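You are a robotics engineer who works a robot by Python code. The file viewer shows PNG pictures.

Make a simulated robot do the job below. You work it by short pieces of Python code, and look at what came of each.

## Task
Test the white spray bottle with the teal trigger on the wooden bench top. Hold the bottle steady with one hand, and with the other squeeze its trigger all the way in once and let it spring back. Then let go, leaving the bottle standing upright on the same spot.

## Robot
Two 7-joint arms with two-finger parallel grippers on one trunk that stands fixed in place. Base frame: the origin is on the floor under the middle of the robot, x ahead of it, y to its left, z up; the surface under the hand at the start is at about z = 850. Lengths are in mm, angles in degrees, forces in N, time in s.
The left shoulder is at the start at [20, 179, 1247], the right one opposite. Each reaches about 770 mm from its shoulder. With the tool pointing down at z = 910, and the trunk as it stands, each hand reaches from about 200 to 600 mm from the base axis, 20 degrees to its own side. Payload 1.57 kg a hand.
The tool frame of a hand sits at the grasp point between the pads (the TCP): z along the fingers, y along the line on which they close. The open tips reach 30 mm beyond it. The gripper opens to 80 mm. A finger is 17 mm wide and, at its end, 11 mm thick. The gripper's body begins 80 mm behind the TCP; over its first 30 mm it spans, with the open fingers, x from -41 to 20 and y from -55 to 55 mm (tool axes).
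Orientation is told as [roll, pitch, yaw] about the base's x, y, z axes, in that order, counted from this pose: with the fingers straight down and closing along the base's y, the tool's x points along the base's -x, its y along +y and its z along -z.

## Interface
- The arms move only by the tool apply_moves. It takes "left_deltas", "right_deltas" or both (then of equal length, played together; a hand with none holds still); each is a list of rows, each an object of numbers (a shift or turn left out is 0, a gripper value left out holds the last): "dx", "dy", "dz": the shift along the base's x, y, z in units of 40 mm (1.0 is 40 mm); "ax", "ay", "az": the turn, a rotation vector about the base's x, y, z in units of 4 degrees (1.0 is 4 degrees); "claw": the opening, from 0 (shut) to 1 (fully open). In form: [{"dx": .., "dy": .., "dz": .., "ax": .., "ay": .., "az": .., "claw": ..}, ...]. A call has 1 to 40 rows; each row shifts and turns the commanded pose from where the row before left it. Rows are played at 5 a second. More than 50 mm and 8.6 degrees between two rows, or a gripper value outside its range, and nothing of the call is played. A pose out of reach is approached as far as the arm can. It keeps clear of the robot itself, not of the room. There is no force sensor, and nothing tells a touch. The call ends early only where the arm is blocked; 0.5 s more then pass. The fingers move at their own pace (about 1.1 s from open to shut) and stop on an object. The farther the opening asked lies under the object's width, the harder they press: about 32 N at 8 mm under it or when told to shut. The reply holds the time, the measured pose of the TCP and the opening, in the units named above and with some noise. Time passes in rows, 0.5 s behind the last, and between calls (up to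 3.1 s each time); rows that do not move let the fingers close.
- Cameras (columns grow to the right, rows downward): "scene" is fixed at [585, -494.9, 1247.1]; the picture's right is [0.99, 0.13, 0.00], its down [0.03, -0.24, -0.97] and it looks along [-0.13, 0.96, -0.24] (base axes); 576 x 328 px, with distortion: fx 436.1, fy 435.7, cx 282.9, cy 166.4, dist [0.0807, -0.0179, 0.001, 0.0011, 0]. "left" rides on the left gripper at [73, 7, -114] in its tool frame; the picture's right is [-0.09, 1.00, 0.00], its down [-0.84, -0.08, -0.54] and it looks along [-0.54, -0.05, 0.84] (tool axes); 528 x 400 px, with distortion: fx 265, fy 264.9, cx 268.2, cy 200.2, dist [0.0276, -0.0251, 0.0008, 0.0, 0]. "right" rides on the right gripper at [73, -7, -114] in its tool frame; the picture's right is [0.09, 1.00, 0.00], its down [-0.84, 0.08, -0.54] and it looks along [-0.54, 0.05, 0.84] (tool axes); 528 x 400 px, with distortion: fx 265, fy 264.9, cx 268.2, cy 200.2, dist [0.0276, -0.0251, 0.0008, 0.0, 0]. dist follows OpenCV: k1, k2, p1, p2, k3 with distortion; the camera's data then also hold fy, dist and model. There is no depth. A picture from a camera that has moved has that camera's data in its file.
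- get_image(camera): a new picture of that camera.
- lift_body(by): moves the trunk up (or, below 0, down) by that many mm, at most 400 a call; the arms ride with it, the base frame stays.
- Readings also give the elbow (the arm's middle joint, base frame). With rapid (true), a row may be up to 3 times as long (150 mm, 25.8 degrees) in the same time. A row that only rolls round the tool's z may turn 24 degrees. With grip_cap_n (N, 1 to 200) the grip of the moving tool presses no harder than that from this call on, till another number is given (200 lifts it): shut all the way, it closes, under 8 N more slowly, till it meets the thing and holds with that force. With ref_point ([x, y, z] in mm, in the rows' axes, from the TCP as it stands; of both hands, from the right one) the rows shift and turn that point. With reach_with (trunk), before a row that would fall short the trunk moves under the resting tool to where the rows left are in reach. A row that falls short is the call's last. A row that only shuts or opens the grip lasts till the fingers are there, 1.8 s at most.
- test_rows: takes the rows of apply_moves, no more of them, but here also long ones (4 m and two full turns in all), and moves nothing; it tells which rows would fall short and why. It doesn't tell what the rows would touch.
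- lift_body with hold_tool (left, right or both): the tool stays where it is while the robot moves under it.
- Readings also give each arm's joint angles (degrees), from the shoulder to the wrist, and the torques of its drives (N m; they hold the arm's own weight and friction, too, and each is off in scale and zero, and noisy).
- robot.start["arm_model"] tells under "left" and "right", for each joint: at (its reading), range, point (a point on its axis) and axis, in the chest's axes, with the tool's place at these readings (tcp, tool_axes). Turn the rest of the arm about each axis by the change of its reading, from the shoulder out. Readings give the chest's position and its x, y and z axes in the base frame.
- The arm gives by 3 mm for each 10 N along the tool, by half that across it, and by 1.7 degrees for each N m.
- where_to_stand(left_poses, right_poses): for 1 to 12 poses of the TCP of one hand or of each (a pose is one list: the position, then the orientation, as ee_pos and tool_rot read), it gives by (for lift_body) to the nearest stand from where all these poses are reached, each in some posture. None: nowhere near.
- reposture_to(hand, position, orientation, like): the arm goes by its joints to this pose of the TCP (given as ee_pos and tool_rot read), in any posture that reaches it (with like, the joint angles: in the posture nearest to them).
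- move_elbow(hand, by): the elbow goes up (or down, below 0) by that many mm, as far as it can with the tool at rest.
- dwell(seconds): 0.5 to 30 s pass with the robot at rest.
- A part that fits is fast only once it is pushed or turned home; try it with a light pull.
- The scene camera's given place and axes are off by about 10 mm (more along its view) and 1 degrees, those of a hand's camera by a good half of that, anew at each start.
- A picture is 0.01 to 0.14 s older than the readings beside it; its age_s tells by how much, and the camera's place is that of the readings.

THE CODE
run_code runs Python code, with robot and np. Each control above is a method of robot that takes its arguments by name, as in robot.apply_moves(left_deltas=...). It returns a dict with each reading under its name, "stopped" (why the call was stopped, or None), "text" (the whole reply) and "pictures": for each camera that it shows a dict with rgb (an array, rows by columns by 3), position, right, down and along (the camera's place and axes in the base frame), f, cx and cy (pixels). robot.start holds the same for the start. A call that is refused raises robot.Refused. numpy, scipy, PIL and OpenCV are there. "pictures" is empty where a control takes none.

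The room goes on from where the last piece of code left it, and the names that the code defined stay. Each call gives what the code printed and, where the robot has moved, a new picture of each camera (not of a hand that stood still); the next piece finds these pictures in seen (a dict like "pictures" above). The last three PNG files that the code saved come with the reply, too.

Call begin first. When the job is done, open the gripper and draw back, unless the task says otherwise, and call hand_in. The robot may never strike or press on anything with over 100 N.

Request:
begin()

```text
The code runs in /workdir/runs/start0.
time: 0.0
left_ee_pos: [437.0, 319.0, 1184.7]
left_tool_rot: [0.0, 0.0, 0.0]
left_gripper_width: 80.0
left_joint angles: [97.5, 54.8, -71.4, 80.5, 90.3, -115.2, 26.6]
left_joint torques: [8.41, -1.46, 3.35, 0.02, -0.11, -0.05, 0.04]
left_elbow: [208.9, 399.7, 1278.4]
right_ee_pos: [458.0, -66.8, 1183.0]
right_tool_rot: [0.0, 0.1, 0.0]
right_gripper_width: 79.7
right_joint angles: [99.4, 22.1, -75.3, 76.9, -85.3, 109.6, -123.2]
right_joint torques: [18.61, 0.13, 4.43, -1.29, -0.12, -0.05, 0.1]
right_elbow: [294.2, -262.0, 1299.1]
trunk travel left (down, up): [-300.0, 270.0]
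chest position: [0.1, 1.4, 1246.9]
chest axes: [[1.0, 0.0004, 0.0], [-0.0004, 1.0, 0.0], [0.0, 0.0, 1.0]]
at 0 s; pictures: scene, right, left
```

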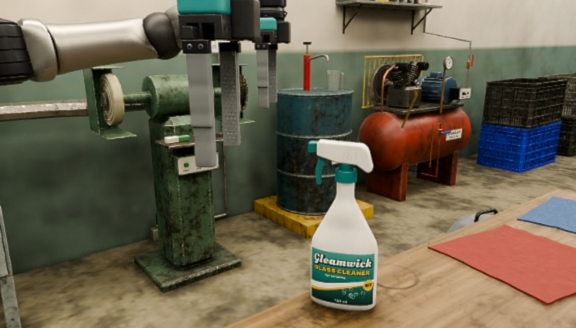

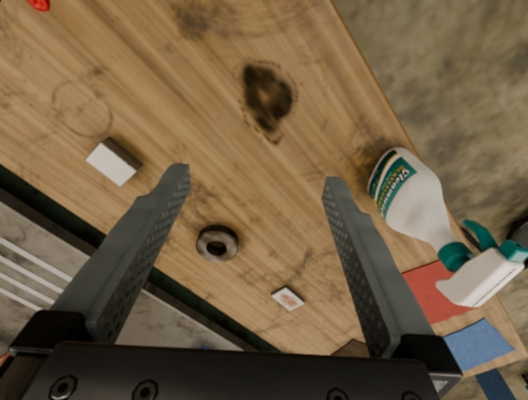

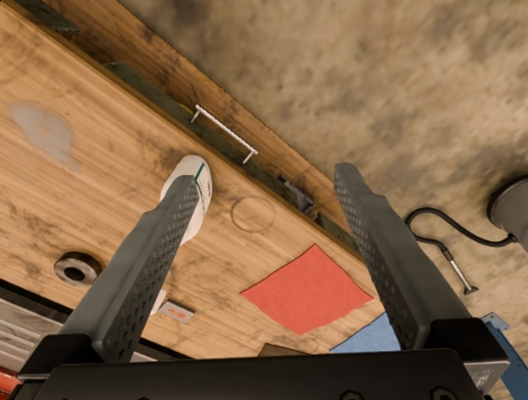

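```python
import cv2, json
from PIL import Image
S=robot.start
print(S.keys())
print(S['text'])
for k,p in S['pictures'].items():
    print(k,{a:(np.round(b,4).tolist() if not isinstance(b,str) else b) for a,b in p.items() if a!='rgb'})
print(json.dumps(S['arm_model'],default=lambda o:np.array(o).tolist()))
def up(img,name,box=None,s=3):
    if box is not None:
        img=img[box[1]:box[3],box[0]:box[2]]
    Image.fromarray(cv2.resize(img,None,fx=s,fy=s,interpolation=cv2.INTER_CUBIC)).save(name)
up(S['pictures']['scene']['rgb'],'a.png',(270,120,430,328),5)
up(S['pictures']['right']['rgb'],'b.png',(340,120,528,330),5)
up(S['pictures']['left']['rgb'],'c.png',(120,120,300,330),5)
```

```text
dict_keys(['stopped', 'text', 'time', 'left_ee_pos', 'left_tool_rot', 'left_gripper_width', 'left_joint angles', 'left_joint torques', 'left_elbow', 'right_ee_pos', 'right_tool_rot', 'right_gripper_width', 'right_joint angles', 'right_joint torques', 'right_elbow', 'trunk travel left (down, up)', 'chest position', 'chest axes', 'pictures', 'arm_model'])
time: 0.0
left_ee_pos: [437.0, 319.0, 1184.7]
left_tool_rot: [0.0, 0.0, 0.0]
left_gripper_width: 80.0
left_joint angles: [97.5, 54.8, -71.4, 80.5, 90.3, -115.2, 26.6]
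left_joint torques: [8.41, -1.46, 3.35, 0.02, -0.11, -0.05, 0.04]
left_elbow: [208.9, 399.7, 1278.4]
right_ee_pos: [458.0, -66.8, 1183.0]
right_tool_rot: [0.0, 0.1, 0.0]
right_gripper_width: 79.7
right_joint angles: [99.4, 22.1, -75.3, 76.9, -85.3, 109.6, -123.2]
right_joint torques: [18.61, 0.13, 4.43, -1.29, -0.12, -0.05, 0.1]
right_elbow: [294.2, -262.0, 1299.1]
trunk travel left (down, up): [-300.0, 270.0]
chest position: [0.1, 1.4, 1246.9]
chest axes: [[1.0, 0.0004, 0.0], [-0.0004, 1.0, 0.0], [0.0, 0.0, 1.0]]
scene {'position': [585.0, -494.9, 1247.1], 'right': [0.9911, 0.1334, 0.0], 'down': [0.0326, -0.2425, -0.9696], 'along': [-0.1293, 0.9609, -0.2447], 'f': 436.1, 'cx': 282.9, 'cy': 166.4, 'fy': 435.7, 'dist': [0.0807, -0.0179, 0.001, 0.0011, 0.0], 'model': 'radial', 'age_s': 0.085}
right {'position': [385.4, -73.2, 1297.1], 'right': [-0.0904, 0.9959, -0.0005], 'down': [0.8366, 0.0763, 0.5424], 'along': [0.5403, 0.0486, -0.8401], 'f': 265.0, 'cx': 268.2, 'cy': 200.2, 'fy': 264.9, 'dist': [0.0276, -0.0251, 0.0008, 0.0, 0.0], 'model': 'radial', 'age_s': 0.027}
left {'position': [366.2, 324.8, 1299.9], 'right': [0.0902, 0.9959, 0.0001], 'down': [0.8374, -0.0759, 0.5413], 'along': [0.5391, -0.0487, -0.8408], 'f': 265.0, 'cx': 268.2, 'cy': 200.2, 'fy': 264.9, 'dist': [0.0276, -0.0251, 0.0008, 0.0, 0.0], 'model': 'radial', 'age_s': 0.056}
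{"left": {"at": [97.52, 54.75, -71.35, 80.51, 90.34, -115.17, 26.58], "range": [[-66.0, 170.0], [-23.0, 147.0], [-147.0, 147.0], [2.0, 144.0], [-164.0, 164.0], [-115.0, 115.0], [-172.0, 172.0]], "point": [[20.0, 113.2, 0.0], [20.0, 179.2, 0.0], [70.0, 250.6, 6.6], [207.1, 401.6, 33.8], [289.4, 392.1, 70.6], [437.4, 318.1, 148.2], [437.4, 318.2, 93.2]], "axis": [[0.0, -1.0, 0.0], [-0.1309, 0.0, 0.9914], [-0.5721, -0.8167, -0.0755], [0.3829, -0.1845, -0.9052], [-0.8097, 0.4047, -0.425], [-0.447, -0.8945, -0.0002], [0.0002, -0.0003, 1.0]], "slides": [false, false, false, false, false, false, false], "tcp": [437.3, 318.2, -61.8], "tool_axes": [[-1.0, -0.0005, 0.0002], [-0.0005, 1.0, 0.0003], [-0.0002, 0.0003, -1.0]]}, "right": {"at": [99.39, 22.08, -75.3, 76.85, -85.32, 109.6, -123.22], "range": [[-66.0, 170.0], [-23.0, 147.0], [-147.0, 147.0], [2.0, 144.0], [-164.0, 164.0], [-115.0, 115.0], [-172.0, 172.0]], "point": [[20.0, -113.2, 0.0], [20.0, -179.2, 0.0], [99.9, -212.1, 13.2], [295.2, -263.3, 52.8], [362.8, -211.7, 83.9], [457.3, -67.8, 145.3], [457.3, -67.7, 90.3]], "axis": [[0.0, -1.0, 0.0], [0.1632, 0.0, -0.9866], [0.9143, -0.3758, 0.1512], [-0.2519, -0.2352, 0.9387], [0.5169, 0.7874, 0.336], [-0.836, 0.5488, 0.0], [0.0003, 0.0005, -1.0]], "slides": [false, false, false, false, false, false, false], "tcp": [457.4, -67.7, -64.7], "tool_axes": [[-1.0, 0.001, -0.0003], [0.001, 1.0, 0.0005], [0.0003, 0.0005, -1.0]]}}
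at 0 s; pictures: a.png, b.png, c.png
```

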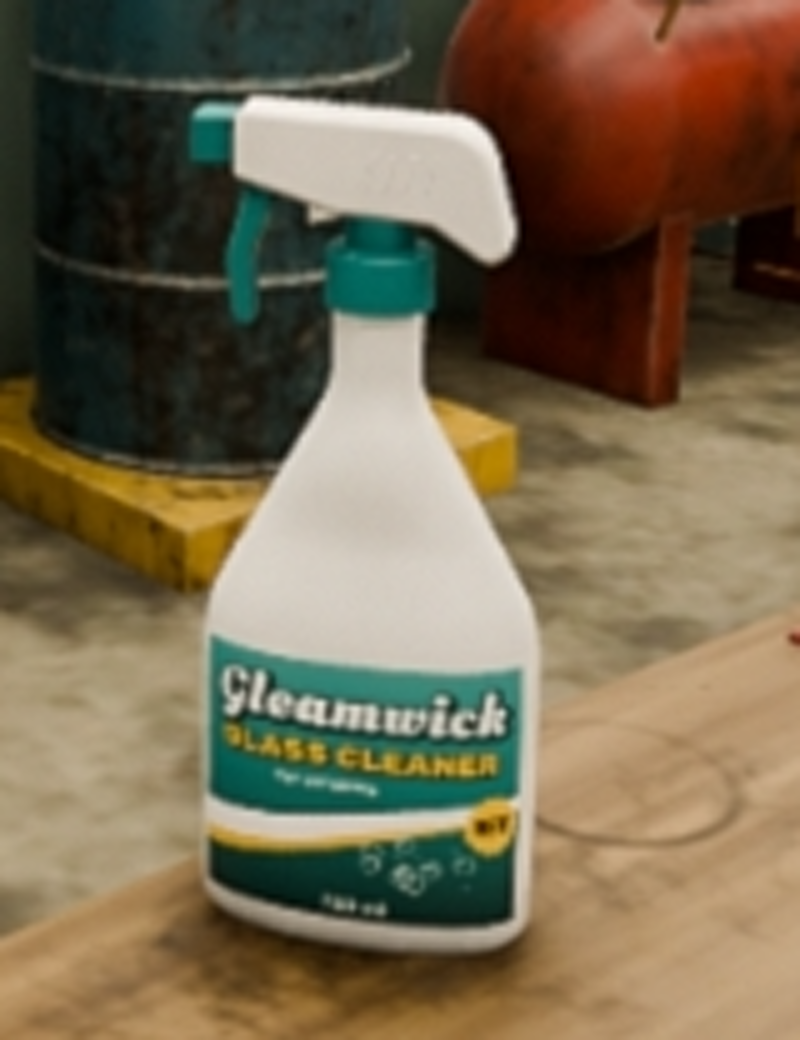

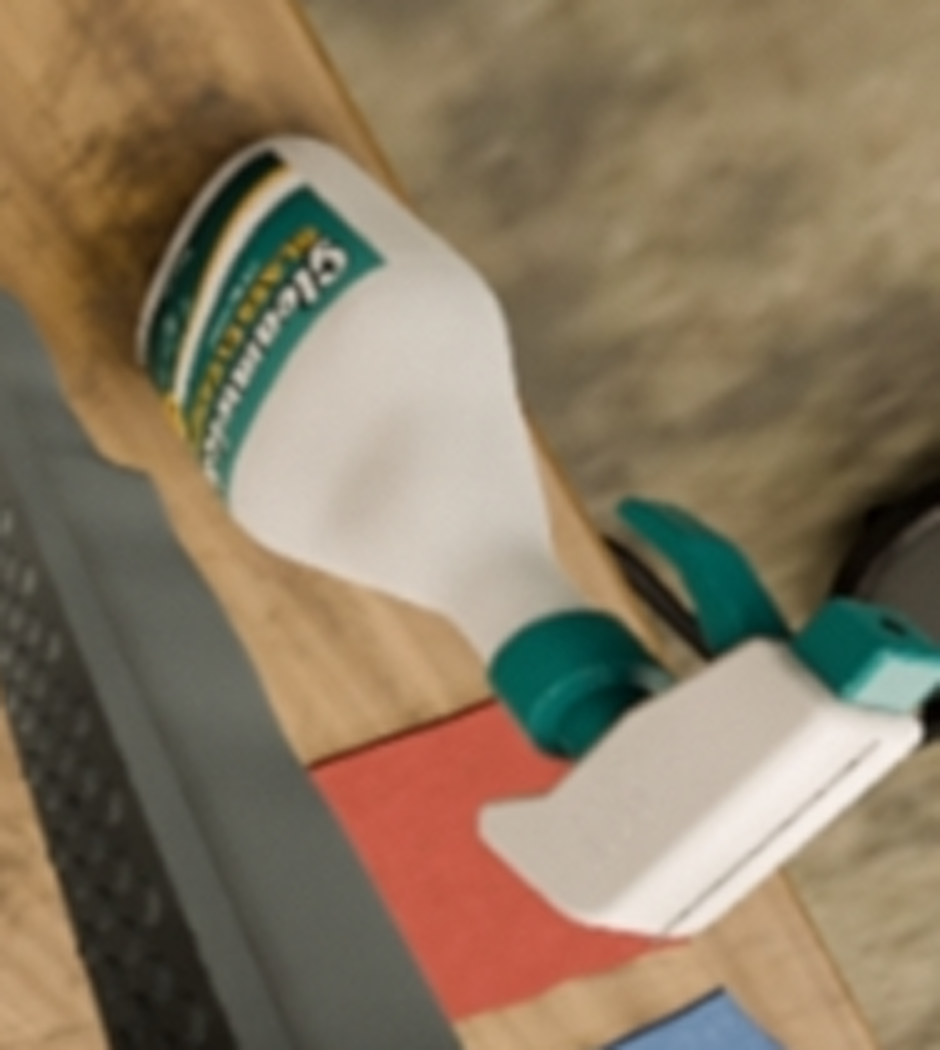

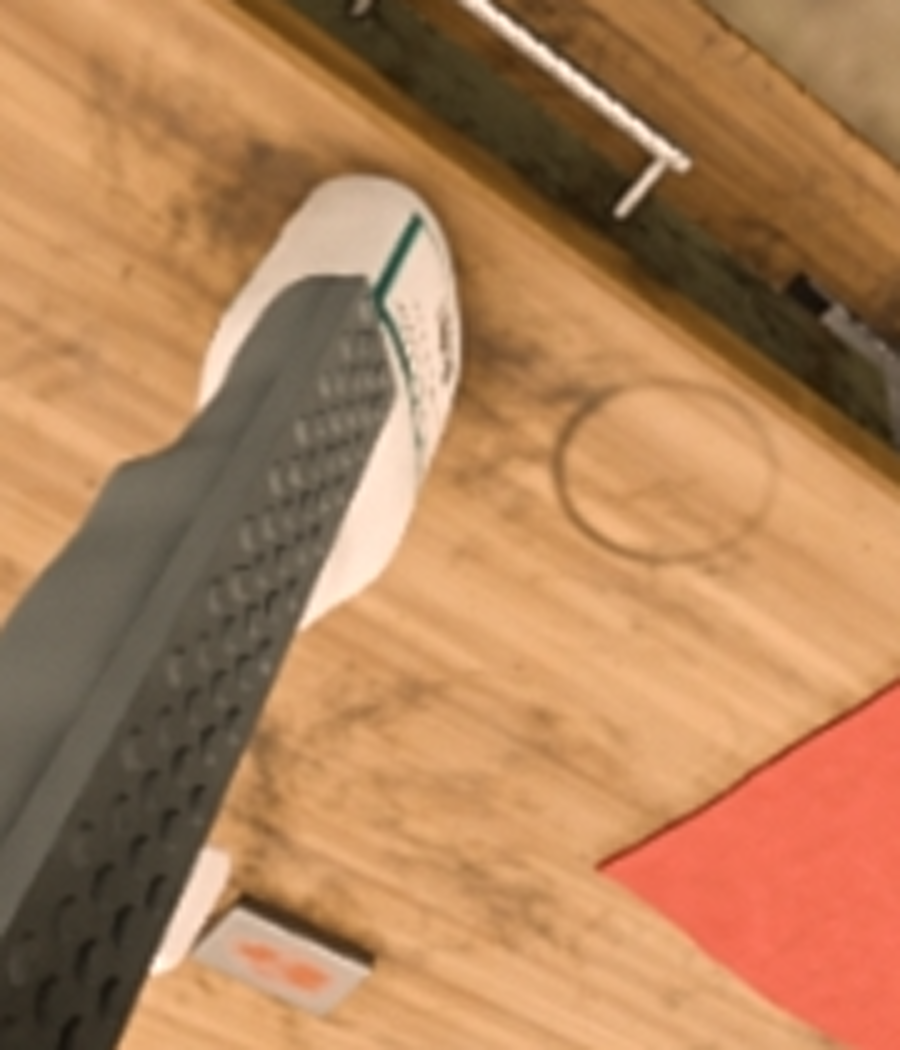

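```python
from scipy.spatial.transform import Rotation as Rot
def KD(p): return np.array([[p['f'],0,p['cx']],[0,p.get('fy',p['f']),p['cy']],[0,0,1.]]), np.array(p['dist'],float)
def Rc(p): return np.array([p['right'],p['down'],p['along']],float)
def ray(p,uv):
    K,D=KD(p); n=cv2.undistortPoints(np.array([[uv]],float),K,D)[0,0]
    d=Rc(p).T@np.array([n[0],n[1],1]); return np.array(p['position'],float), d/np.linalg.norm(d)
def proj(p,X):
    K,D=KD(p); X=np.atleast_2d(np.array(X,float)); Xc=(X-np.array(p['position']))@Rc(p).T
    return cv2.projectPoints(Xc,np.zeros(3),np.zeros(3),K,D)[0][:,0]
def tri(obs):
    A=np.zeros((3,3));b=np.zeros(3)
    for p,uv in obs:
        o,d=ray(p,uv);M=np.eye(3)-np.outer(d,d);A+=M;b+=M@o
    X=np.linalg.solve(A,b)
    return np.round(X,1),[np.round(proj(p,X)[0]-np.array(uv),1).tolist() for p,uv in obs]
def onz(p,uv,z):
    o,d=ray(p,uv);return o+d*(z-o[2])/d[2]
P0=S['pictures']
for n,a,b in [('nozzle',(308,146.6),(519,245)),('trig',(319,184.4),(464.4,221.4)),('collar',(346,176),(453,256)),('tail',(369,172.4),(437,284)),('labelTL',(312,247),(416.5,172.5))]:
    print(n,tri([(P0['scene'],a),(P0['right'],b)]))
print('washer',tri([(P0['left'],(76,268)),(P0['right'],(216,243))]))
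print('redcorner',tri([(P0['left'],(240,293)),(P0['right'],(402,273)),(P0['scene'],(549,303))]))
print('redcorner',tri([(P0['left'],(315,243)),(P0['scene'],(428,246))]))
print('ring',tri([(P0['left'],(253,214)),(P0['scene'],(396,276))]))
for uv in [(0,0),(200,140),(370,270)]: print(onz(P0['left'],uv,850))
for uv in [(330,0),(412,143),(527,355)]: print(onz(P0['right'],uv,850))
for uv in [(225,327),(310,290),(555,190)]: print(onz(P0['scene'],uv,850))
print(onz(P0['scene'],(343,302),850), onz(P0['right'],(386,170),850))
```

```text
nozzle (array([ 534.4,  177. , 1109.5]), [[0.0, 0.0], [-0.0, 0.0]])
trig (array([ 553. ,  170.7, 1049.9]), [[-0.1, 0.1], [0.1, 0.2]])
collar (array([ 594.3,  167.6, 1065.6]), [[-0.4, 0.5], [0.3, 0.8]])
tail (array([ 629.2,  156.6, 1076.9]), [[0.3, -0.4], [-0.2, -0.6]])
labelTL (array([543.6, 159.6, 946.9]), [[-0.4, 0.4], [0.1, 0.6]])
washer (array([ 779.2, -149.4,  873. ]), [[0.0, -1.1], [-0.1, 1.2]])
redcorner (array([886.8, 235.1, 865. ]), [[10.9, -8.1], [-26.2, 13.0], [-30.9, -16.1]])
redcorner (array([771.1, 392.1, 859.1]), [[0.1, 0.4], [-0.3, 0.3]])
ring (array([690.1, 264.4, 850.2]), [[0.4, 1.7], [-1.6, 1.0]])
[292.92289539 -40.52223413 850.        ]
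[518.43103185 190.73091283 850.        ]
[876.59274454 525.63703964 850.        ]
[346.20567945   6.36398522 850.        ]
[531.06602136 192.81043438 850.        ]
[1192.13606767  844.2949949   850.        ]
[420.48946305  73.23800212 850.        ]
[539.69138882 196.10108029 850.        ]
[1220.92897335  888.4640074   850.        ]
[596.60077869 165.97928169 850.        ] [586.25637441 165.0573074  850.        ]
at 0 s; pictures: none, as the robot has not moved
```

```python
from scipy.optimize import least_squares
AM=S['arm_model']
R0=np.diag([-1.,1,-1])
def rpy2R(r): return Rot.from_euler('xyz',r,degrees=True).as_matrix()@R0
def R2rpy(R): return Rot.from_matrix(R@R0.T).as_euler('xyz',degrees=True)
def fk(h,q,chest):
    m=AM[h];R=np.eye(3);t=np.zeros(3);pts=[]
    for i in range(7):
        a=np.array(m['axis'][i],float);a/=np.linalg.norm(a);p=np.array(m['point'][i],float)
        pts.append(R@p+t+chest)
        Ri=Rot.from_rotvec(a*np.radians(q[i]-m['at'][i])).as_matrix()
        t=R@(p-Ri@p)+t;R=R@Ri
    return R@np.array(m['tcp'])+t+chest, R@np.array(m['tool_axes']).T, np.array(pts)
def ik(h,pos,R,chest,n=30,seed=0):
    rng=np.random.default_rng(seed);lo,hi=np.array(AM[h]['range']).T;out=[]
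    def f(q):
        p,Rq,_=fk(h,q,chest);return np.r_[p-pos,300*Rot.from_matrix(Rq@R.T).as_rotvec()]
    for i in range(n):
        s=least_squares(f,rng.uniform(lo+5,hi-5),bounds=(lo,hi),max_nfev=60)
        out.append((np.linalg.norm(s.fun),s.x))
    out.sort(key=lambda a:a[0]);return out
def mkR(z,x):
    z=np.array(z,float);z/=np.linalg.norm(z);x=np.array(x,float);x-=z*(x@z);x/=np.linalg.norm(x)
    return np.c_[x,np.cross(z,x),z]
def hd(a,el=0): a=np.radians(a);el=np.radians(el);return np.array([np.cos(a)*np.cos(el),np.sin(a)*np.cos(el),np.sin(el)])
import inspect
for yaw in (78,70,62):
  for xs in (1,-1):
    R=mkR(hd(yaw),[0,0,xs]);print(yaw,xs,np.round(R2rpy(R),1), robot.where_to_stand(right_poses=[[580,170,1058]+R2rpy(R).tolist()])['text'])
for el in (0,-15,-30):
  for xs in (1,-1):
    R=mkR(hd(-12,el),[0,0,xs]);print(el,xs,np.round(R2rpy(R),1), robot.where_to_stand(left_poses=[[585,168,920]+R2rpy(R).tolist()])['text'])
```

```text
solution.py:74: UserWarning: Gimbal lock detected. Setting third angle to zero since it is not possible to uniquely determine all angles.
78 1 [102.  90.   0.] by: None
78 -1 [ 78. -90.   0.] by: None
70 1 [110.  90.   0.] by: -200.0
70 -1 [ 70. -90.   0.] by: -200.0
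62 1 [118.  90.   0.] by: -200.0
62 -1 [ 62. -90.   0.] by: -200.0
0 1 [-168.   90.    0.] by: -100.0
0 -1 [-12. -90.   0.] by: -100.0
-15 1 [  0.  75. 168.] by: -100.0
-15 -1 [ -0. -75. -12.] by: -100.0
-30 1 [  0.  60. 168.] by: 0.0
-30 -1 [  0. -60. -12.] by: 0.0
at 0 s; pictures: scene
```

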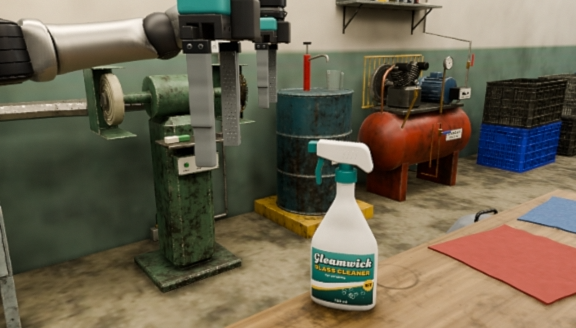

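```python
import warnings; warnings.filterwarnings('ignore')
for h in ('left','right'):
    p,R,pts=fk(h,S[h+'_joint angles'],np.array(S['chest position']));print(h,p.round(1),S[h+'_ee_pos'],pts.round(0).tolist())
ch=np.array([0,1.4,1060.])
for yaw in (78,72,66):
  for xs in (1,-1):
    R=mkR(hd(yaw),[0,0,xs]);o=ik('right',np.array([580,170,1058.]),R,ch,n=12)
    print('R',yaw,xs)
    for e,q in o[:5]: print('   ',round(e,1),q.round(0),fk('right',q,ch)[2][3].round(0))
for el in (0,):
  for xs in (1,-1):
    R=mkR(hd(-12,el),[0,0,xs]);o=ik('left',np.array([580,170,920.]),R,ch,n=12)
    print('L',el,xs)
    for e,q in o[:8]: print('   ',round(e,1),q.round(0),fk('left',q,ch)[2][3].round(0))
```

```text
left [ 437.2  320.2 1184.7] [437.0, 319.0, 1184.7] [[20.0, 115.0, 1247.0], [20.0, 181.0, 1247.0], [70.0, 252.0, 1253.0], [207.0, 403.0, 1281.0], [289.0, 394.0, 1317.0], [438.0, 320.0, 1395.0], [437.0, 320.0, 1340.0]]
right [ 457.4  -66.3 1182.3] [458.0, -66.8, 1183.0] [[20.0, -112.0, 1247.0], [20.0, -178.0, 1247.0], [100.0, -211.0, 1260.0], [295.0, -262.0, 1300.0], [363.0, -210.0, 1331.0], [457.0, -66.0, 1392.0], [457.0, -66.0, 1337.0]]
R 78 1
    0.0 [ 78.   4. -60.  47. -42.  43. -72.] [ 309. -175. 1015.]
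    0.0 [ 70.  -4. -32.  47. -76.  53. -63.] [ 300. -143.  983.]
    0.0 [ 80.   5. -64.  47. -37.  42. -74.] [ 310. -178. 1020.]
    0.0 [ 100.    5. -115.   47.   37.   41. -107.] [ 310. -178. 1097.]
    0.0 [ 71.  -2. -38.  47. 110. -51. 116.] [ 302. -151.  988.]
R 78 -1
    0.0 [ 103.    3. -125.   47. -130.  -44. -111.] [ 308. -170. 1111.]
    0.0 [  95.    7. -104.   47. -160.  -39. -100.] [ 312. -184. 1080.]
    0.0 [  96.    7. -105.   47.   23.   39.   79.] [ 312. -184. 1082.]
    0.0 [ 100.    5. -116.   47. -143.  -41. -107.] [ 310. -178. 1097.]
    0.5 [ 67. -23.  15.  47.  59. -74. -67.] [281. -72. 979.]
R 72 1
    0.0 [ 76.   8. -61.  58. -51.  32. -62.] [ 307. -193. 1004.]
    0.0 [ 78.   9. -66.  58. -44.  30. -65.] [ 308. -197. 1013.]
    0.0 [ 83.  10. -76.  58. -27.  27. -74.] [ 310. -203. 1031.]
    0.0 [ 103.    8. -119.   58.   51.   32. -119.] [ 307. -193. 1114.]
    0.0 [  97.   10. -106.   58.   30.   27. -108.] [ 310. -203. 1090.]
R 72 -1
    0.0 [  99.   10. -109.   58.   36.   28.   68.] [ 309. -201. 1096.]
    0.0 [ 84.  11. -78.  58. -22.  26. 103.] [ 310. -205. 1036.]
    0.0 [ 65.  -3. -31.  58.  93. -47. -52.] [ 293. -149.  960.]
    0.0 [ 107.    6. -127.   58. -117.  -35. -123.] [ 304. -184. 1128.]
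    1.1 [  94.   11.  -98.   58. -164.  -26. -100.] [ 311. -204. 1075.]
R 66 1
    0.0 [ 103.   11. -115.   66.   63.   21. -133.] [ 306. -206. 1116.]
    0.0 [  99.   12. -106.   66.   47.   17. -124.] [ 308. -214. 1096.]
    0.0 [ 82.  13. -76.  66. -40.  16. -61.] [ 308. -215. 1028.]
    0.0 [ 78.  11. -68.  66. -58.  20. -50.] [ 306. -209. 1008.]
    0.0 [ 65.   2. -41.  66.  89. -36. 140.] [ 294. -171.  957.]
R 66 -1
    0.0 [ 64.   1. -38.  66.  86. -38. -40.] [ 291. -165.  952.]
    0.0 [ 83.  13. -78.  66. 145. -15. -64.] [ 309. -216. 1032.]
    0.0 [ 87.  14. -85.  67. -16.  14. 102.] [ 309. -219. 1047.]
    0.0 [  93.   14.  -95.   66. -163.  -14. -103.] [ 310. -218. 1070.]
    0.0 [ 103.   11. -115.   66. -117.  -21. -133.] [ 306. -207. 1115.]
L 0 1
    0.0 [ 40.  49. -52. 106. 157.  33.  82.] [167. 386. 913.]
    0.0 [  18.   14.   -5.  106. -159.   32.   -3.] [135. 247. 799.]
    0.0 [  85.   53. -112.  106.  -34.  -48.  -57.] [ 213.  399. 1033.]
    0.0 [  23.  -19.   24.  106. -146.   50.  -52.] [155.  97. 814.]
    0.0 [ 60.  55. -80. 106. -31. -40. -76.] [188. 403. 970.]
    0.0 [ 45.  51. -60. 106. -26. -35. -91.] [173. 393. 929.]
    0.0 [ 18.  10.  -2. 106.  24. -34. 170.] [135. 230. 796.]
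    0.0 [ 41.  50. -54. 106. -24. -34. -96.] [168. 388. 917.]
L 0 -1
    0.0 [  87.   53. -115.  106.  146.   49.  -56.] [ 216.  397. 1039.]
    0.0 [ 70.  55. -92. 106. -32. -43. 111.] [197. 404. 994.]
    0.0 [ 18.  -0.   7. 106.  30. -39. -27.] [138. 182. 792.]
    0.7 [  19.   20.  -10.  106. -164.   30. -172.] [136. 274. 808.]
    0.7 [  19.   20.  -10.  106. -164.   30. -172.] [136. 274. 808.]
    0.7 [  19.   20.  -10.  106. -164.   30. -172.] [136. 274. 808.]
    0.7 [  19.   20.  -10.  106. -164.   30. -172.] [136. 274. 808.]
    2.2 [ 48.  52. -62. 106. -26. -36.  90.] [176. 395. 936.]
at 0 s; pictures: none, as the robot has not moved
```

```python
st={k:S[k] for k in S if k not in('pictures','arm_model')}
def upd(r,show=True):
    for k in r:
        if k not in('pictures','text'): st[k]=r[k]
    if show:
        print('t',r.get('time'),'stopped',r.get('stopped'),'chest',st['chest position'])
        for h in('left','right'):
            R=rpy2R(st[h+'_tool_rot'])
            print(' ',h,st[h+'_ee_pos'],'z',R[:,2].round(3),'x',R[:,0].round(3),'w',st[h+'_gripper_width'],'q',st[h+'_joint angles'],'tq',st[h+'_joint torques'],'el',st[h+'_elbow'])
    return r
def cur(h): return np.array(st[h+'_ee_pos'],float), rpy2R(st[h+'_tool_rot'])
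def seg(p0,Ra,p1,Rb,step=20,astep=5,claw=None,n=None):
    dp=np.array(p1,float)-p0; rv=Rot.from_matrix(Rb@Ra.T).as_rotvec(degrees=True)
    if n is None: n=max(1,int(np.ceil(max(np.linalg.norm(dp)/step,np.linalg.norm(rv)/astep))))
    row=dict(dx=dp[0]/n/40,dy=dp[1]/n/40,dz=dp[2]/n/40,ax=rv[0]/n/4,ay=rv[1]/n/4,az=rv[2]/n/4)
    row={k:float(v) for k,v in row.items()}
    if claw is not None: row['claw']=float(claw)
    return [dict(row) for i in range(n)]
def path(h,wps,**k):
    p,R=cur(h);rows=[]
    for p1,R1 in wps:
        p1=p if p1 is None else np.array(p1,float); R1=R if R1 is None else R1
        rows+=seg(p,R,p1,R1,**k);p,R=p1,R1
    return rows
def play(h,rows,**k):
    for i in range(0,len(rows),40):
        r=robot.apply_moves(**{h+'_deltas':rows[i:i+40]},**k)
        upd(r,show=(i+40>=len(rows) or bool(r['stopped'])))
        if r['stopped']: print(r['text']);break
    return r
RR=mkR(hd(72),[0,0,1])
rowsR=path('right',[([500,-20,1180],RR)],astep=6)
print(len(rowsR));print(robot.test_rows(right_deltas=rowsR)['text'])
RL=mkR(hd(-12,-20),[0,0,1])
Rm=mkR([0,0,-1],hd(60))
Rm2=mkR([0,0,-1],hd(-12))
rowsL=path('left',[([400,319,1185],Rm),(None,Rm2),([420,260,1185],RL)],astep=8)
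print(len(rowsL));print(robot.test_rows(left_deltas=rowsL)['text'])
```

```text
22
every row is in reach
34
every row is in reach
at 0 s; pictures: scene
```

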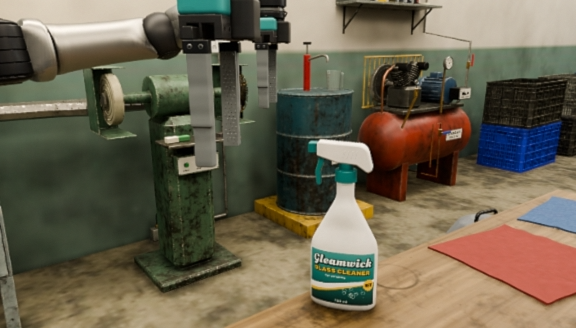

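```python
r=play('right',rowsR)
```

```text
t 4.9 stopped None chest [0.7, -0.0, 1244.8]
  left [437.0, 319.0, 1184.7] z [ 0.  0. -1.] x [-1.  0.  0.] w 80.0 q [97.8, 54.6, -71.3, 80.2, 90.4, -115.5, 26.5] tq [8.82, -1.4, 3.72, 0.24, -0.09, -0.04, -0.01] el [205.1, 399.5, 1278.8]
  right [498.8, -22.1, 1180.2] z [ 0.311  0.951 -0.003] x [0.005 0.002 1.   ] w 79.7 q [58.1, 46.2, -56.3, 94.8, -37.8, 33.3, -69.9] tq [15.5, 2.91, 5.05, 0.51, 0.22, -0.38, 0.05] el [211.8, -372.8, 1143.8]
at 5 s; pictures: scene, right
```

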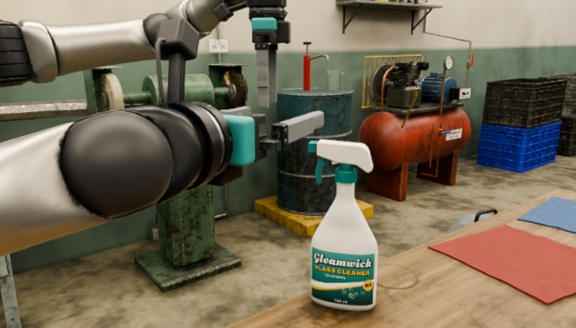

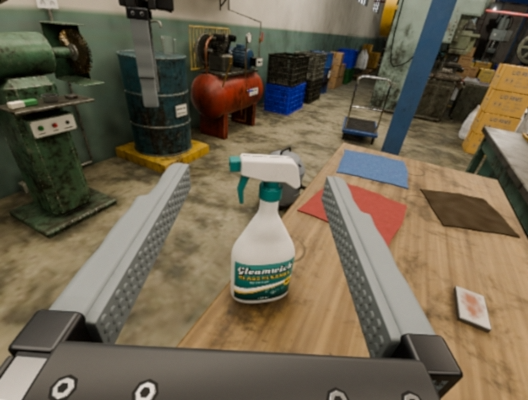

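```python
P1=dict(seen)
r=play('left',rowsL)
```

```text
t 12.3 stopped None chest [-0.3, 1.1, 1245.2]
  left [420.5, 259.2, 1185.4] z [ 0.919 -0.199 -0.34 ] x [ 0.333 -0.07   0.94 ] w 80.0 q [88.1, 95.9, -85.3, 141.2, 37.5, -39.0, -119.5] tq [2.96, 0.65, 3.74, -0.15, -0.51, 0.32, 0.06] el [18.5, 470.1, 1249.1]
  right [498.6, -21.9, 1180.0] z [ 0.312  0.95  -0.004] x [0.004 0.003 1.   ] w 79.7 q [57.9, 46.2, -56.3, 94.8, -37.8, 33.3, -70.2] tq [15.94, 2.84, 5.0, 0.36, 0.24, -0.34, 0.1] el [214.0, -373.1, 1141.7]
at 12 s; pictures: scene, right, left
```

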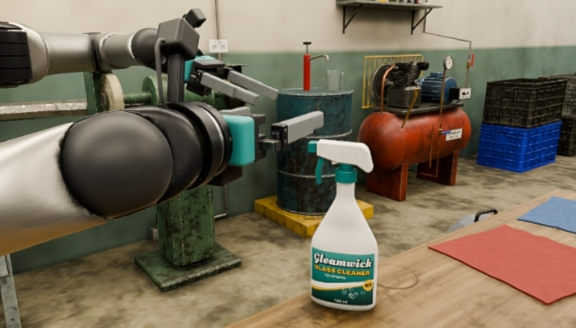

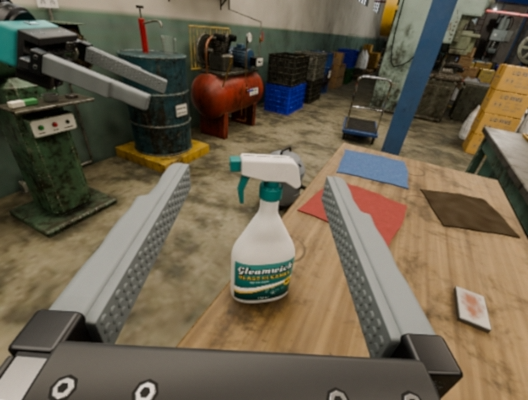

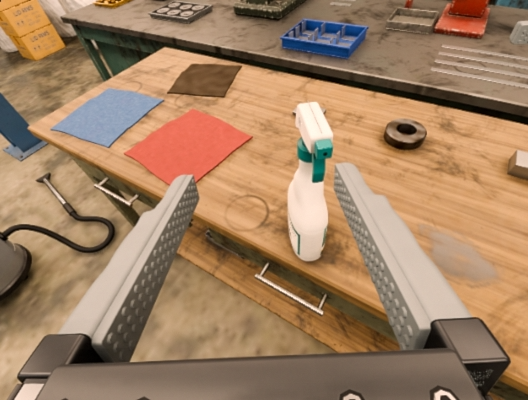

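```python
P2=dict(seen)
up(P2['left']['rgb'],'a.png',(260,90,370,270),6)
up(P2['right']['rgb'],'b.png',(210,140,320,320),6)
r=upd(robot.lift_body(by=-130))
```

```text
t 14.4 stopped None chest [1.0, -0.3, 1117.1]
  left [421.2, 259.6, 1056.1] z [ 0.92  -0.196 -0.339] x [ 0.331 -0.07   0.941] w 80.0 q [89.4, 95.8, -86.9, 141.0, 37.1, -38.9, -119.5] tq [3.05, -0.51, 3.78, -0.11, -0.5, 0.44, 0.08] el [18.3, 472.6, 1118.8]
  right [499.5, -21.4, 1051.7] z [ 0.311  0.951 -0.004] x [0.004 0.003 1.   ] w 79.7 q [57.4, 46.0, -55.8, 94.7, -38.2, 33.5, -70.1] tq [15.56, 2.47, 5.07, 0.2, 0.25, -0.31, 0.06] el [213.2, -371.0, 1009.5]
at 14 s; pictures: scene, right, left, a.png, b.png
```

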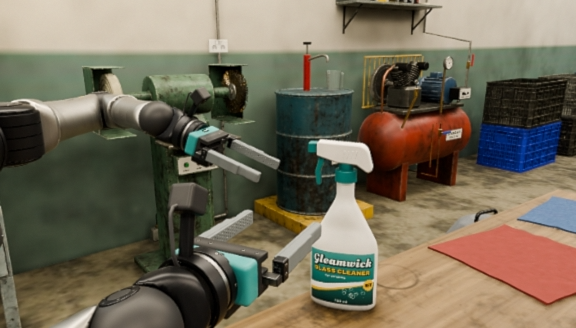

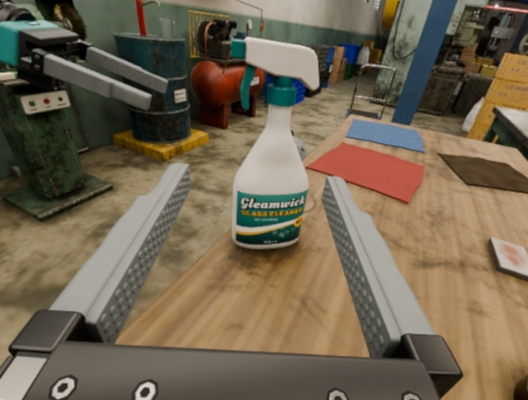

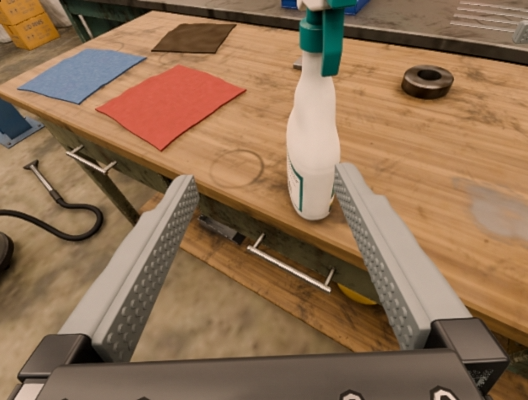

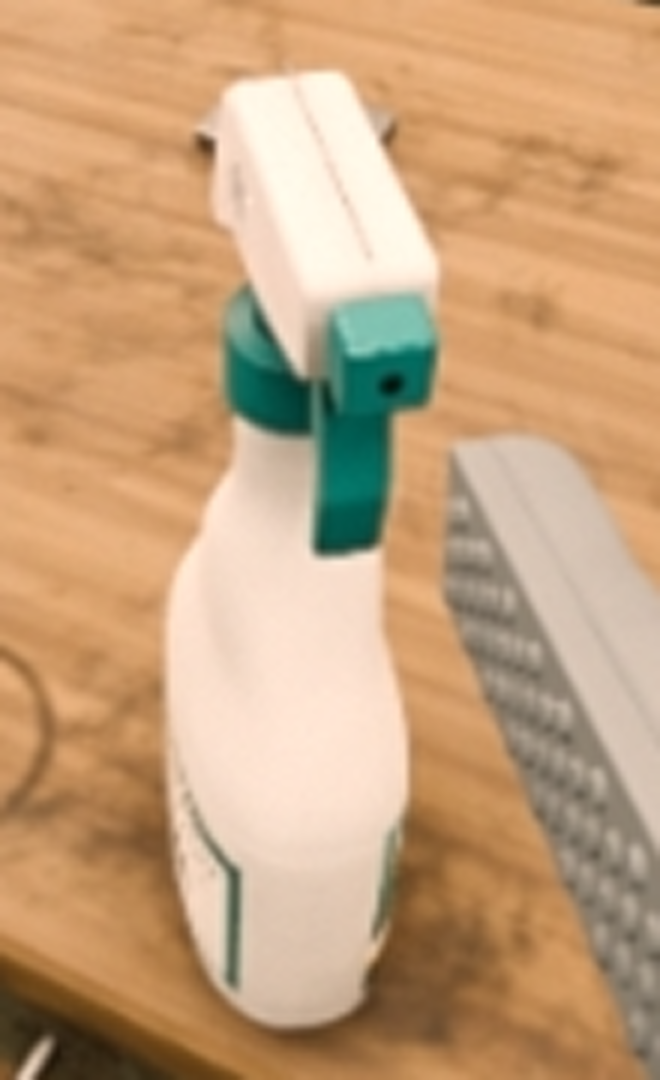

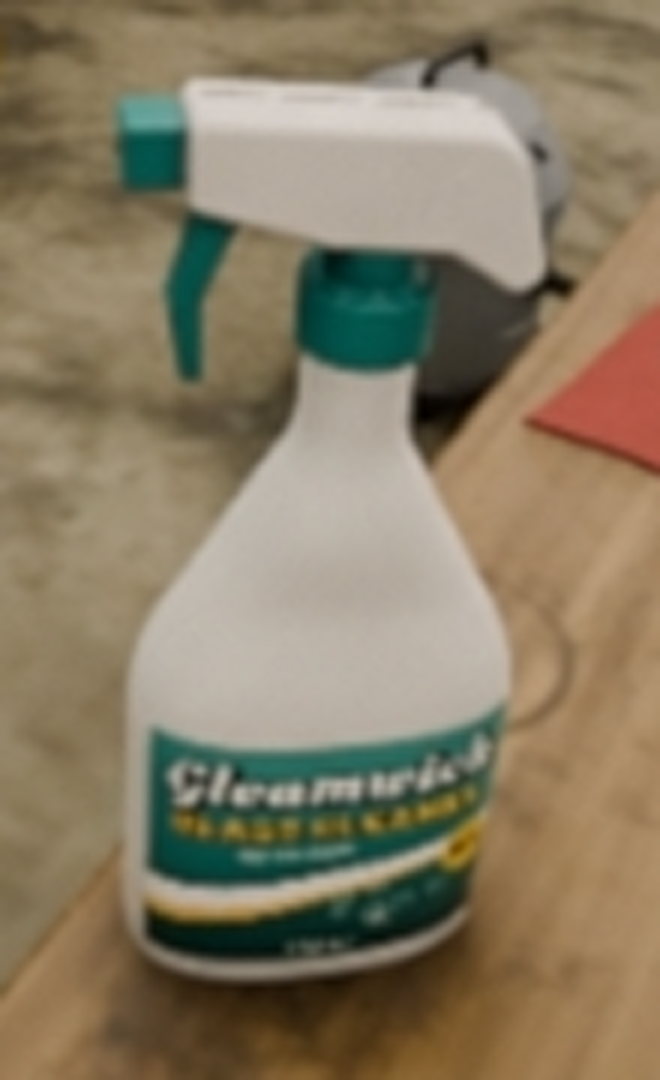

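```python
P3=dict(seen)
up(P3['left']['rgb'],'a.png',(270,0,370,230),5)
up(P3['right']['rgb'],'b.png',(220,25,330,135),9)
def c(o,s,u,v): return (o[0]+(u+.5)/s-.5,o[1]+(v+.5)/s-.5)
L2=lambda u,v:(P2['left'],c((260,90),6,u,v))
Rr2=lambda u,v:(P2['right'],c((210,140),6,u,v))
Rr0=lambda u,v:(P0['right'],c((340,120),5,u,v))
Sc=lambda u,v:(P0['scene'],c((270,120),5,u,v))
print('hole',tri([L2(391,383),Rr0(895,625)]))
print('seam front',tri([L2(371,260),Rr0(880,740),Rr2(203,93)]))
print('seam back',tri([L2(295,80),Rr0(665,930)]))
print('trig tip',tri([L2(347,553),Rr0(625,503),Rr2(190,380)]))
print('trig tip',tri([L2(347,553),Rr0(625,503),Rr2(190,380),Sc(245,322)]))
for uv in [(371,260),(295,80)]:
    print(onz(*L2(*uv),1119))
for uv in [(880,740),(665,930)]:
    print(onz(*Rr0(*uv),1119))
```

```text
hole (array([ 531.8,  179. , 1103.4]), [[-1.5, -5.2], [-0.9, -5.9]])
seam front (array([ 543.3,  176.6, 1117.8]), [[1.1, -3.4], [4.2, -9.4], [5.3, -1.1]])
seam back (array([ 612.2,  168.4, 1111.8]), [[-1.1, -5.4], [-1.6, -6.2]])
trig tip (array([ 543.3,  176. , 1043.7]), [[0.8, -3.4], [5.0, -8.1], [5.1, -0.2]])
trig tip (array([ 545.8,  176.9, 1044.5]), [[-0.6, -5.1], [5.1, -5.9], [6.6, -1.2], [-4.1, 2.5]])
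[ 537.41945135  180.10125105 1119.        ]
[ 590.75709638  174.79055488 1119.        ]
[ 554.39154022  178.30674778 1119.        ]
[ 613.10089775  165.94082529 1119.        ]
at 14 s; pictures: a.png, b.png
```

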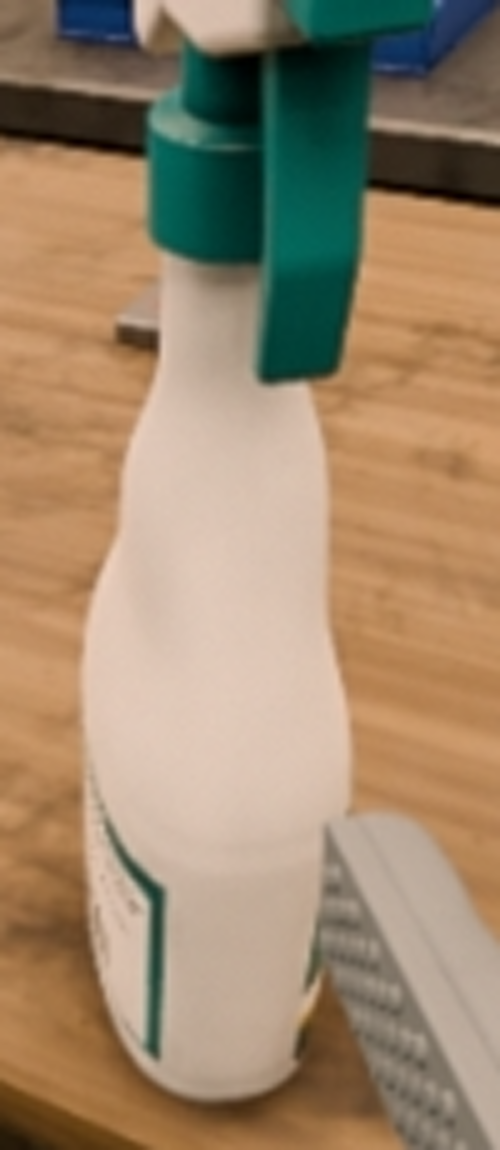

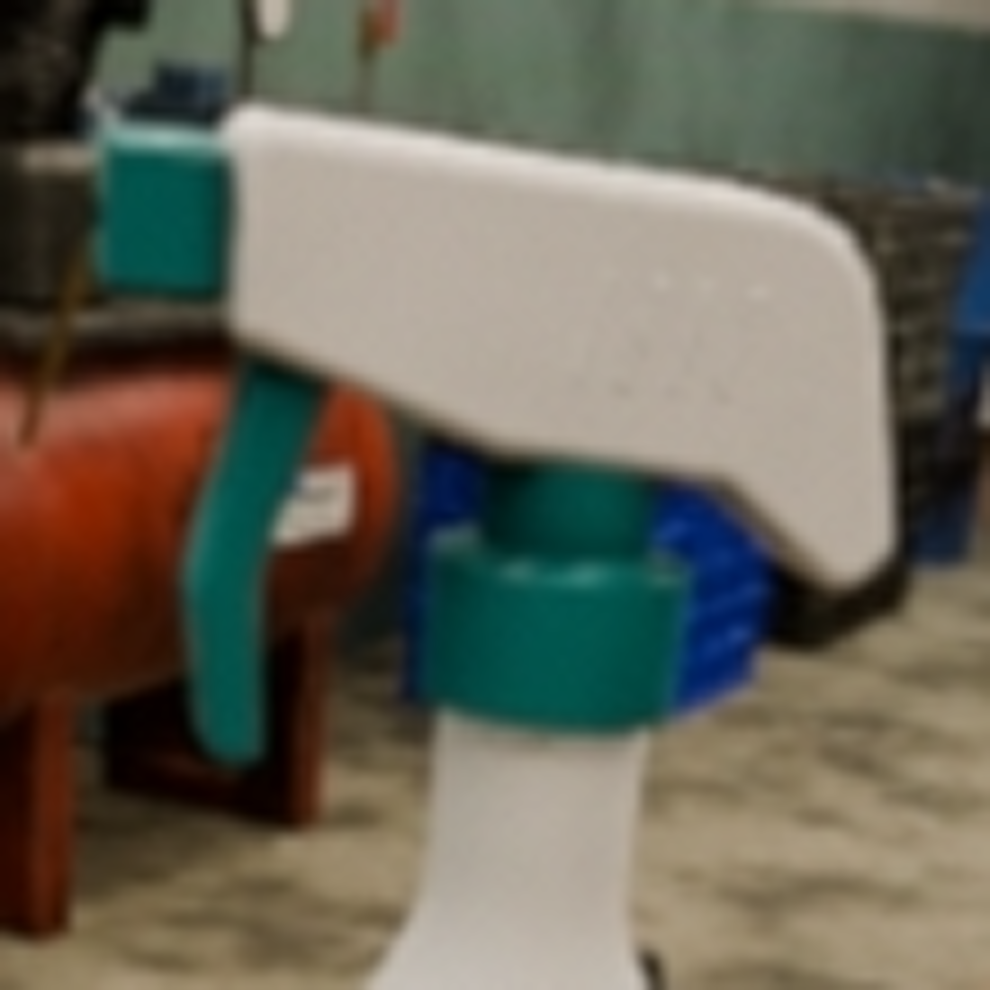

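```python
views=[]
def addv(cam,p,stt):
    views.append(dict(cam=cam,p=p))
for P in (P0,P2,P3):
    for cam in('left','right'): views.append(dict(cam=cam,p=P[cam]))
views.append(dict(cam='scene',p=P0['scene']))
def rollz(R,a): return R@Rot.from_euler('z',a,degrees=True).as_matrix()
def both(pl,Rl,pr,Rr,step=25,astep=6):
    a=path('left',[(pl,Rl)],step=step,astep=astep);b=path('right',[(pr,Rr)],step=step,astep=astep)
    n=max(len(a),len(b))
    a=path('left',[(pl,Rl)],n=n);b=path('right',[(pr,Rr)],n=n)
    r=robot.apply_moves(left_deltas=a,right_deltas=b);upd(r,show=bool(r['stopped']));return r
def snap(cams=('left','right')):
    out={}
    for cam in cams:
        r=robot.get_image(camera=cam);out[cam]=r['pictures'][cam]
    return out
plan=[([440,260,1120],rollz(mkR(hd(-25,-10),[0,0,1]),25),[520,-10,1110],rollz(mkR(hd(60,-10),[0,0,1]),30)),
      ([440,230,1130],rollz(mkR(hd(-8,-10),[0,0,1]),-25),[540,-10,1110],rollz(mkR(hd(75,0),[0,0,1]),-30)),
      ([440,200,1150],mkR(hd(-8,-30),[0,0,1]),[540,0,1160],mkR(hd(65,-25),[0,0,1])),
      ([440,195,1060],mkR(hd(-10,0),[0,0,1]),[540,20,1080],mkR(hd(75,0),[0,0,1]))]
ims=[]
for pl,Rl,pr,Rr in plan:
    r=both(pl,Rl,pr,Rr)
    print(r['stopped'],r['left_ee_pos'],r['right_ee_pos'],r['left_joint angles'],r['right_joint angles'])
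    if r['stopped']: break
    robot.dwell(seconds=0.6)
    o=snap()
    for cam in o: views.append(dict(cam=cam,p=o[cam]))
    ims.append(np.vstack([o['left']['rgb'],o['right']['rgb']]))
Image.fromarray(np.hstack(ims)).save('a.png')
```

```text
None [439.2, 259.4, 1119.6] [520.1, -10.3, 1107.5] [83.4, 96.9, -77.9, 130.5, 61.0, -16.3, -171.2] [95.2, 50.0, -94.1, 102.3, -46.3, 11.8, -11.3]
None [439.7, 229.9, 1129.5] [539.0, -10.3, 1110.1] [91.9, 86.3, -82.3, 143.0, 25.1, -51.3, -80.2] [64.0, 35.2, -49.3, 79.5, -45.9, 46.2, -93.6]
None [439.9, 200.2, 1149.1] [540.9, 0.3, 1159.5] [105.3, 70.5, -74.6, 132.2, 64.9, -74.3, -123.2] [98.0, 38.0, -77.2, 83.0, -62.7, 47.0, -24.0]
None [440.9, 196.3, 1102.8] [540.2, 13.5, 1107.8] [89.6, 79.2, -80.9, 143.8, 27.1, -58.6, -105.3] [75.0, 37.6, -63.2, 83.8, -50.6, 38.3, -51.1]
at 24 s; pictures: scene, right, left
```

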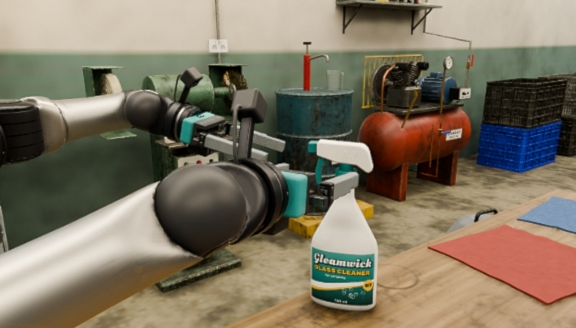

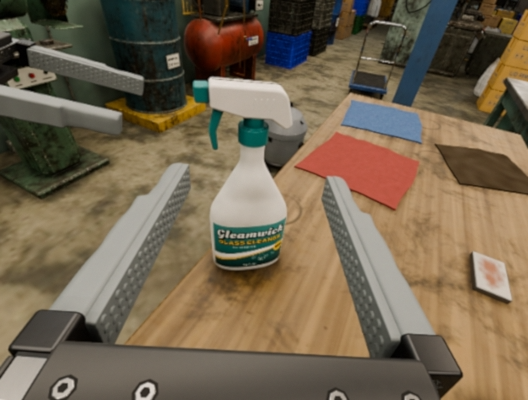

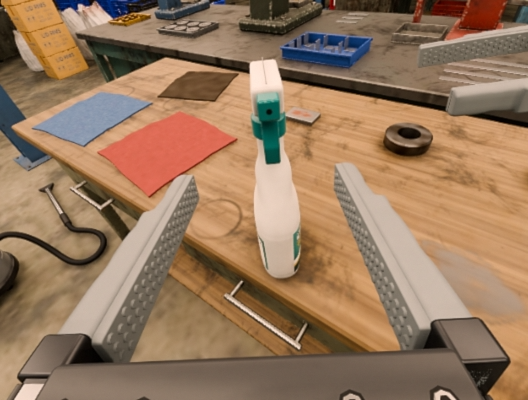

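```python
print(r['text'][:600])
sift=cv2.SIFT_create(contrastThreshold=0.02)
def mask_for(v):
    m=np.full(v['p']['rgb'].shape[:2],255,np.uint8)
    if v['cam']!='scene':
        cv2.fillPoly(m,[np.array([(0,400),(0,330),(45,300),(130,195),(175,155),(205,165),(200,215),(135,338),(360,345),(315,205),(325,155),(360,160),(395,200),(470,310),(528,360),(528,400)])],0)
    return m
def feats(v):
    if 'kp' in v: return
    g=cv2.cvtColor(v['p']['rgb'],cv2.COLOR_RGB2GRAY);g=cv2.resize(g,None,fx=2,fy=2,interpolation=cv2.INTER_CUBIC)
    kp,d=sift.detectAndCompute(g,cv2.resize(mask_for(v),None,fx=2,fy=2,interpolation=cv2.INTER_NEAREST))
    v['kp']=(np.array([k.pt for k in kp])-0.25+.5)/2-.5; d=d/d.sum(1,keepdims=True);v['d']=np.sqrt(d).astype(np.float32)
    K,D=KD(v['p']);v['n']=cv2.undistortPoints(v['kp'][:,None,:],K,D)[:,0]
for v in views: feats(v)
bf=cv2.BFMatcher()
def campose(v,cal):
    c6=cal[v['cam']];R=Rc(v['p']);u,_,vt=np.linalg.svd(R);R=u@vt
    return np.array(v['p']['position'])+R.T@c6[:3], Rot.from_rotvec(c6[3:],degrees=True).as_matrix()@R
def epi(vi,vj,ni,nj,cal,ex=None):
    oi,Ri=campose(vi,cal);oj,Rj=campose(vj,cal)
    di=np.c_[ni,np.ones(len(ni))]@Ri;dj=np.c_[nj,np.ones(len(nj))]@Rj
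    b=oj-oi;b/=np.linalg.norm(b)
    e=np.einsum('ij,ij->i',np.cross(di,dj),b[None].repeat(len(di),0))
    gi=(np.cross(dj,b)@Ri.T)[:,:2];gj=(np.cross(b,di)@Rj.T)[:,:2]
    return 265*e/np.sqrt((gi**2).sum(1)+(gj**2).sum(1))
cal0={k:np.zeros(6) for k in('left','right','scene')}
pairs=[]
for i in range(len(views)):
    for j in range(i+1,len(views)):
        vi,vj=views[i],views[j]
        ms=[m for m,n in bf.knnMatch(vi['d'],vj['d'],k=2) if m.distance<0.72*n.distance]
        if len(ms)<8: continue
        a=np.array([m.queryIdx for m in ms]);b=np.array([m.trainIdx for m in ms])
        e=epi(vi,vj,vi['n'][a],vj['n'][b],cal0);k=np.abs(e)<15
        if k.sum()>=8: pairs.append((i,j,a[k],b[k]));print(i,j,vi['cam'],vj['cam'],k.sum(),np.median(np.abs(e[k])).round(1),end=' | ')
```

```text
time: 23.8
left_ee_pos: [440.9, 196.3, 1102.8]
left_tool_rot: [0.2, 75.8, 171.0]
left_gripper_width: 80.0
left_joint angles: [89.6, 79.2, -80.9, 143.8, 27.1, -58.6, -105.3]
left_joint torques: [4.96, -0.87, 3.48, -0.61, -0.56, 0.09, 0.06]
left_elbow: [102.5, 460.0, 1123.5]
left hand out of reach, approached as far as the arm can: row 4 (row 4: joint 4 at its end (1 is at the shoulder); short by 12.0 mm and 4.0 degrees)
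right_ee_pos: [540.2, 13.5, 1107.8]
right_tool_rot: [-2.4, 81.9, -110.7]
right_gripper_width: 79.7
right_joint angles: [75.0, 37.6, -63.2, 83.8, -50.6, 38.3, -51.1]
right_joint 
0 1 left right 66 2.8 | 0 2 left left 284 8.1 | 0 3 left right 8 5.8 | 0 4 left left 239 5.7 | 0 7 left left 152 7.4 | 0 9 left left 90 6.2 | 0 11 left left 294 8.0 | 0 12 left right 23 6.3 | 0 13 left left 182 7.8 | 0 14 left right 9 6.8 | 1 2 right left 38 5.3 | 1 3 right right 39 4.2 | 1 4 right left 28 4.4 | 1 5 right right 26 6.2 | 1 7 right left 13 3.2 | 1 8 right right 56 3.6 | 1 9 right left 16 5.9 | 1 10 right right 12 5.1 | 1 11 right left 94 5.5 | 1 12 right right 80 2.2 | 1 13 right left 39 4.0 | 1 14 right right 49 4.2 | 2 4 left left 372 0.2 | 2 7 left left 277 2.1 | 2 9 left left 261 1.4 | 2 11 left left 352 0.3 | 2 12 left right 17 1.2 | 2 13 left left 462 0.3 | 3 5 right right 461 0.5 | 3 6 right scene 159 3.2 | 3 8 right right 270 0.4 | 3 10 right right 247 0.3 | 3 11 right left 8 1.5 | 3 12 right right 129 0.3 | 3 13 right left 10 2.1 | 3 14 right right 346 0.2 | 4 7 left left 266 2.2 | 4 9 left left 197 1.4 | 4 11 left left 198 0.8 | 4 12 left right 17 0.9 | 4 13 left left 280 0.3 | 5 6 right scene 151 2.7 | 5 8 right right 239 0.6 | 5 10 right right 315 0.5 | 5 12 right right 73 0.5 | 5 14 right right 325 0.3 | 6 8 scene right 112 2.4 | 6 10 scene right 102 3.5 | 6 12 scene right 45 3.4 | 6 14 scene right 110 3.0 | 7 9 left left 344 3.2 | 7 10 left right 13 1.2 | 7 11 left left 110 2.9 | 7 12 left right 8 2.6 | 7 13 left left 317 1.3 | 8 10 right right 211 0.5 | 8 11 right left 8 1.9 | 8 12 right right 137 0.3 | 8 14 right right 298 0.4 | 9 10 left right 10 3.6 | 9 11 left left 92 0.7 | 9 12 left right 22 1.2 | 9 13 left left 243 0.2 | 9 14 left right 10 1.4 | 10 12 right right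 90 0.5 | 10 14 right right 221 0.4 | 11 12 left right 46 1.6 | 11 13 left left 296 0.6 | 11 14 left right 12 1.8 | 12 14 right right 209 0.2 | 13 14 left right 13 0.9 |
at 24 s; pictures: none, as the robot has not moved
```

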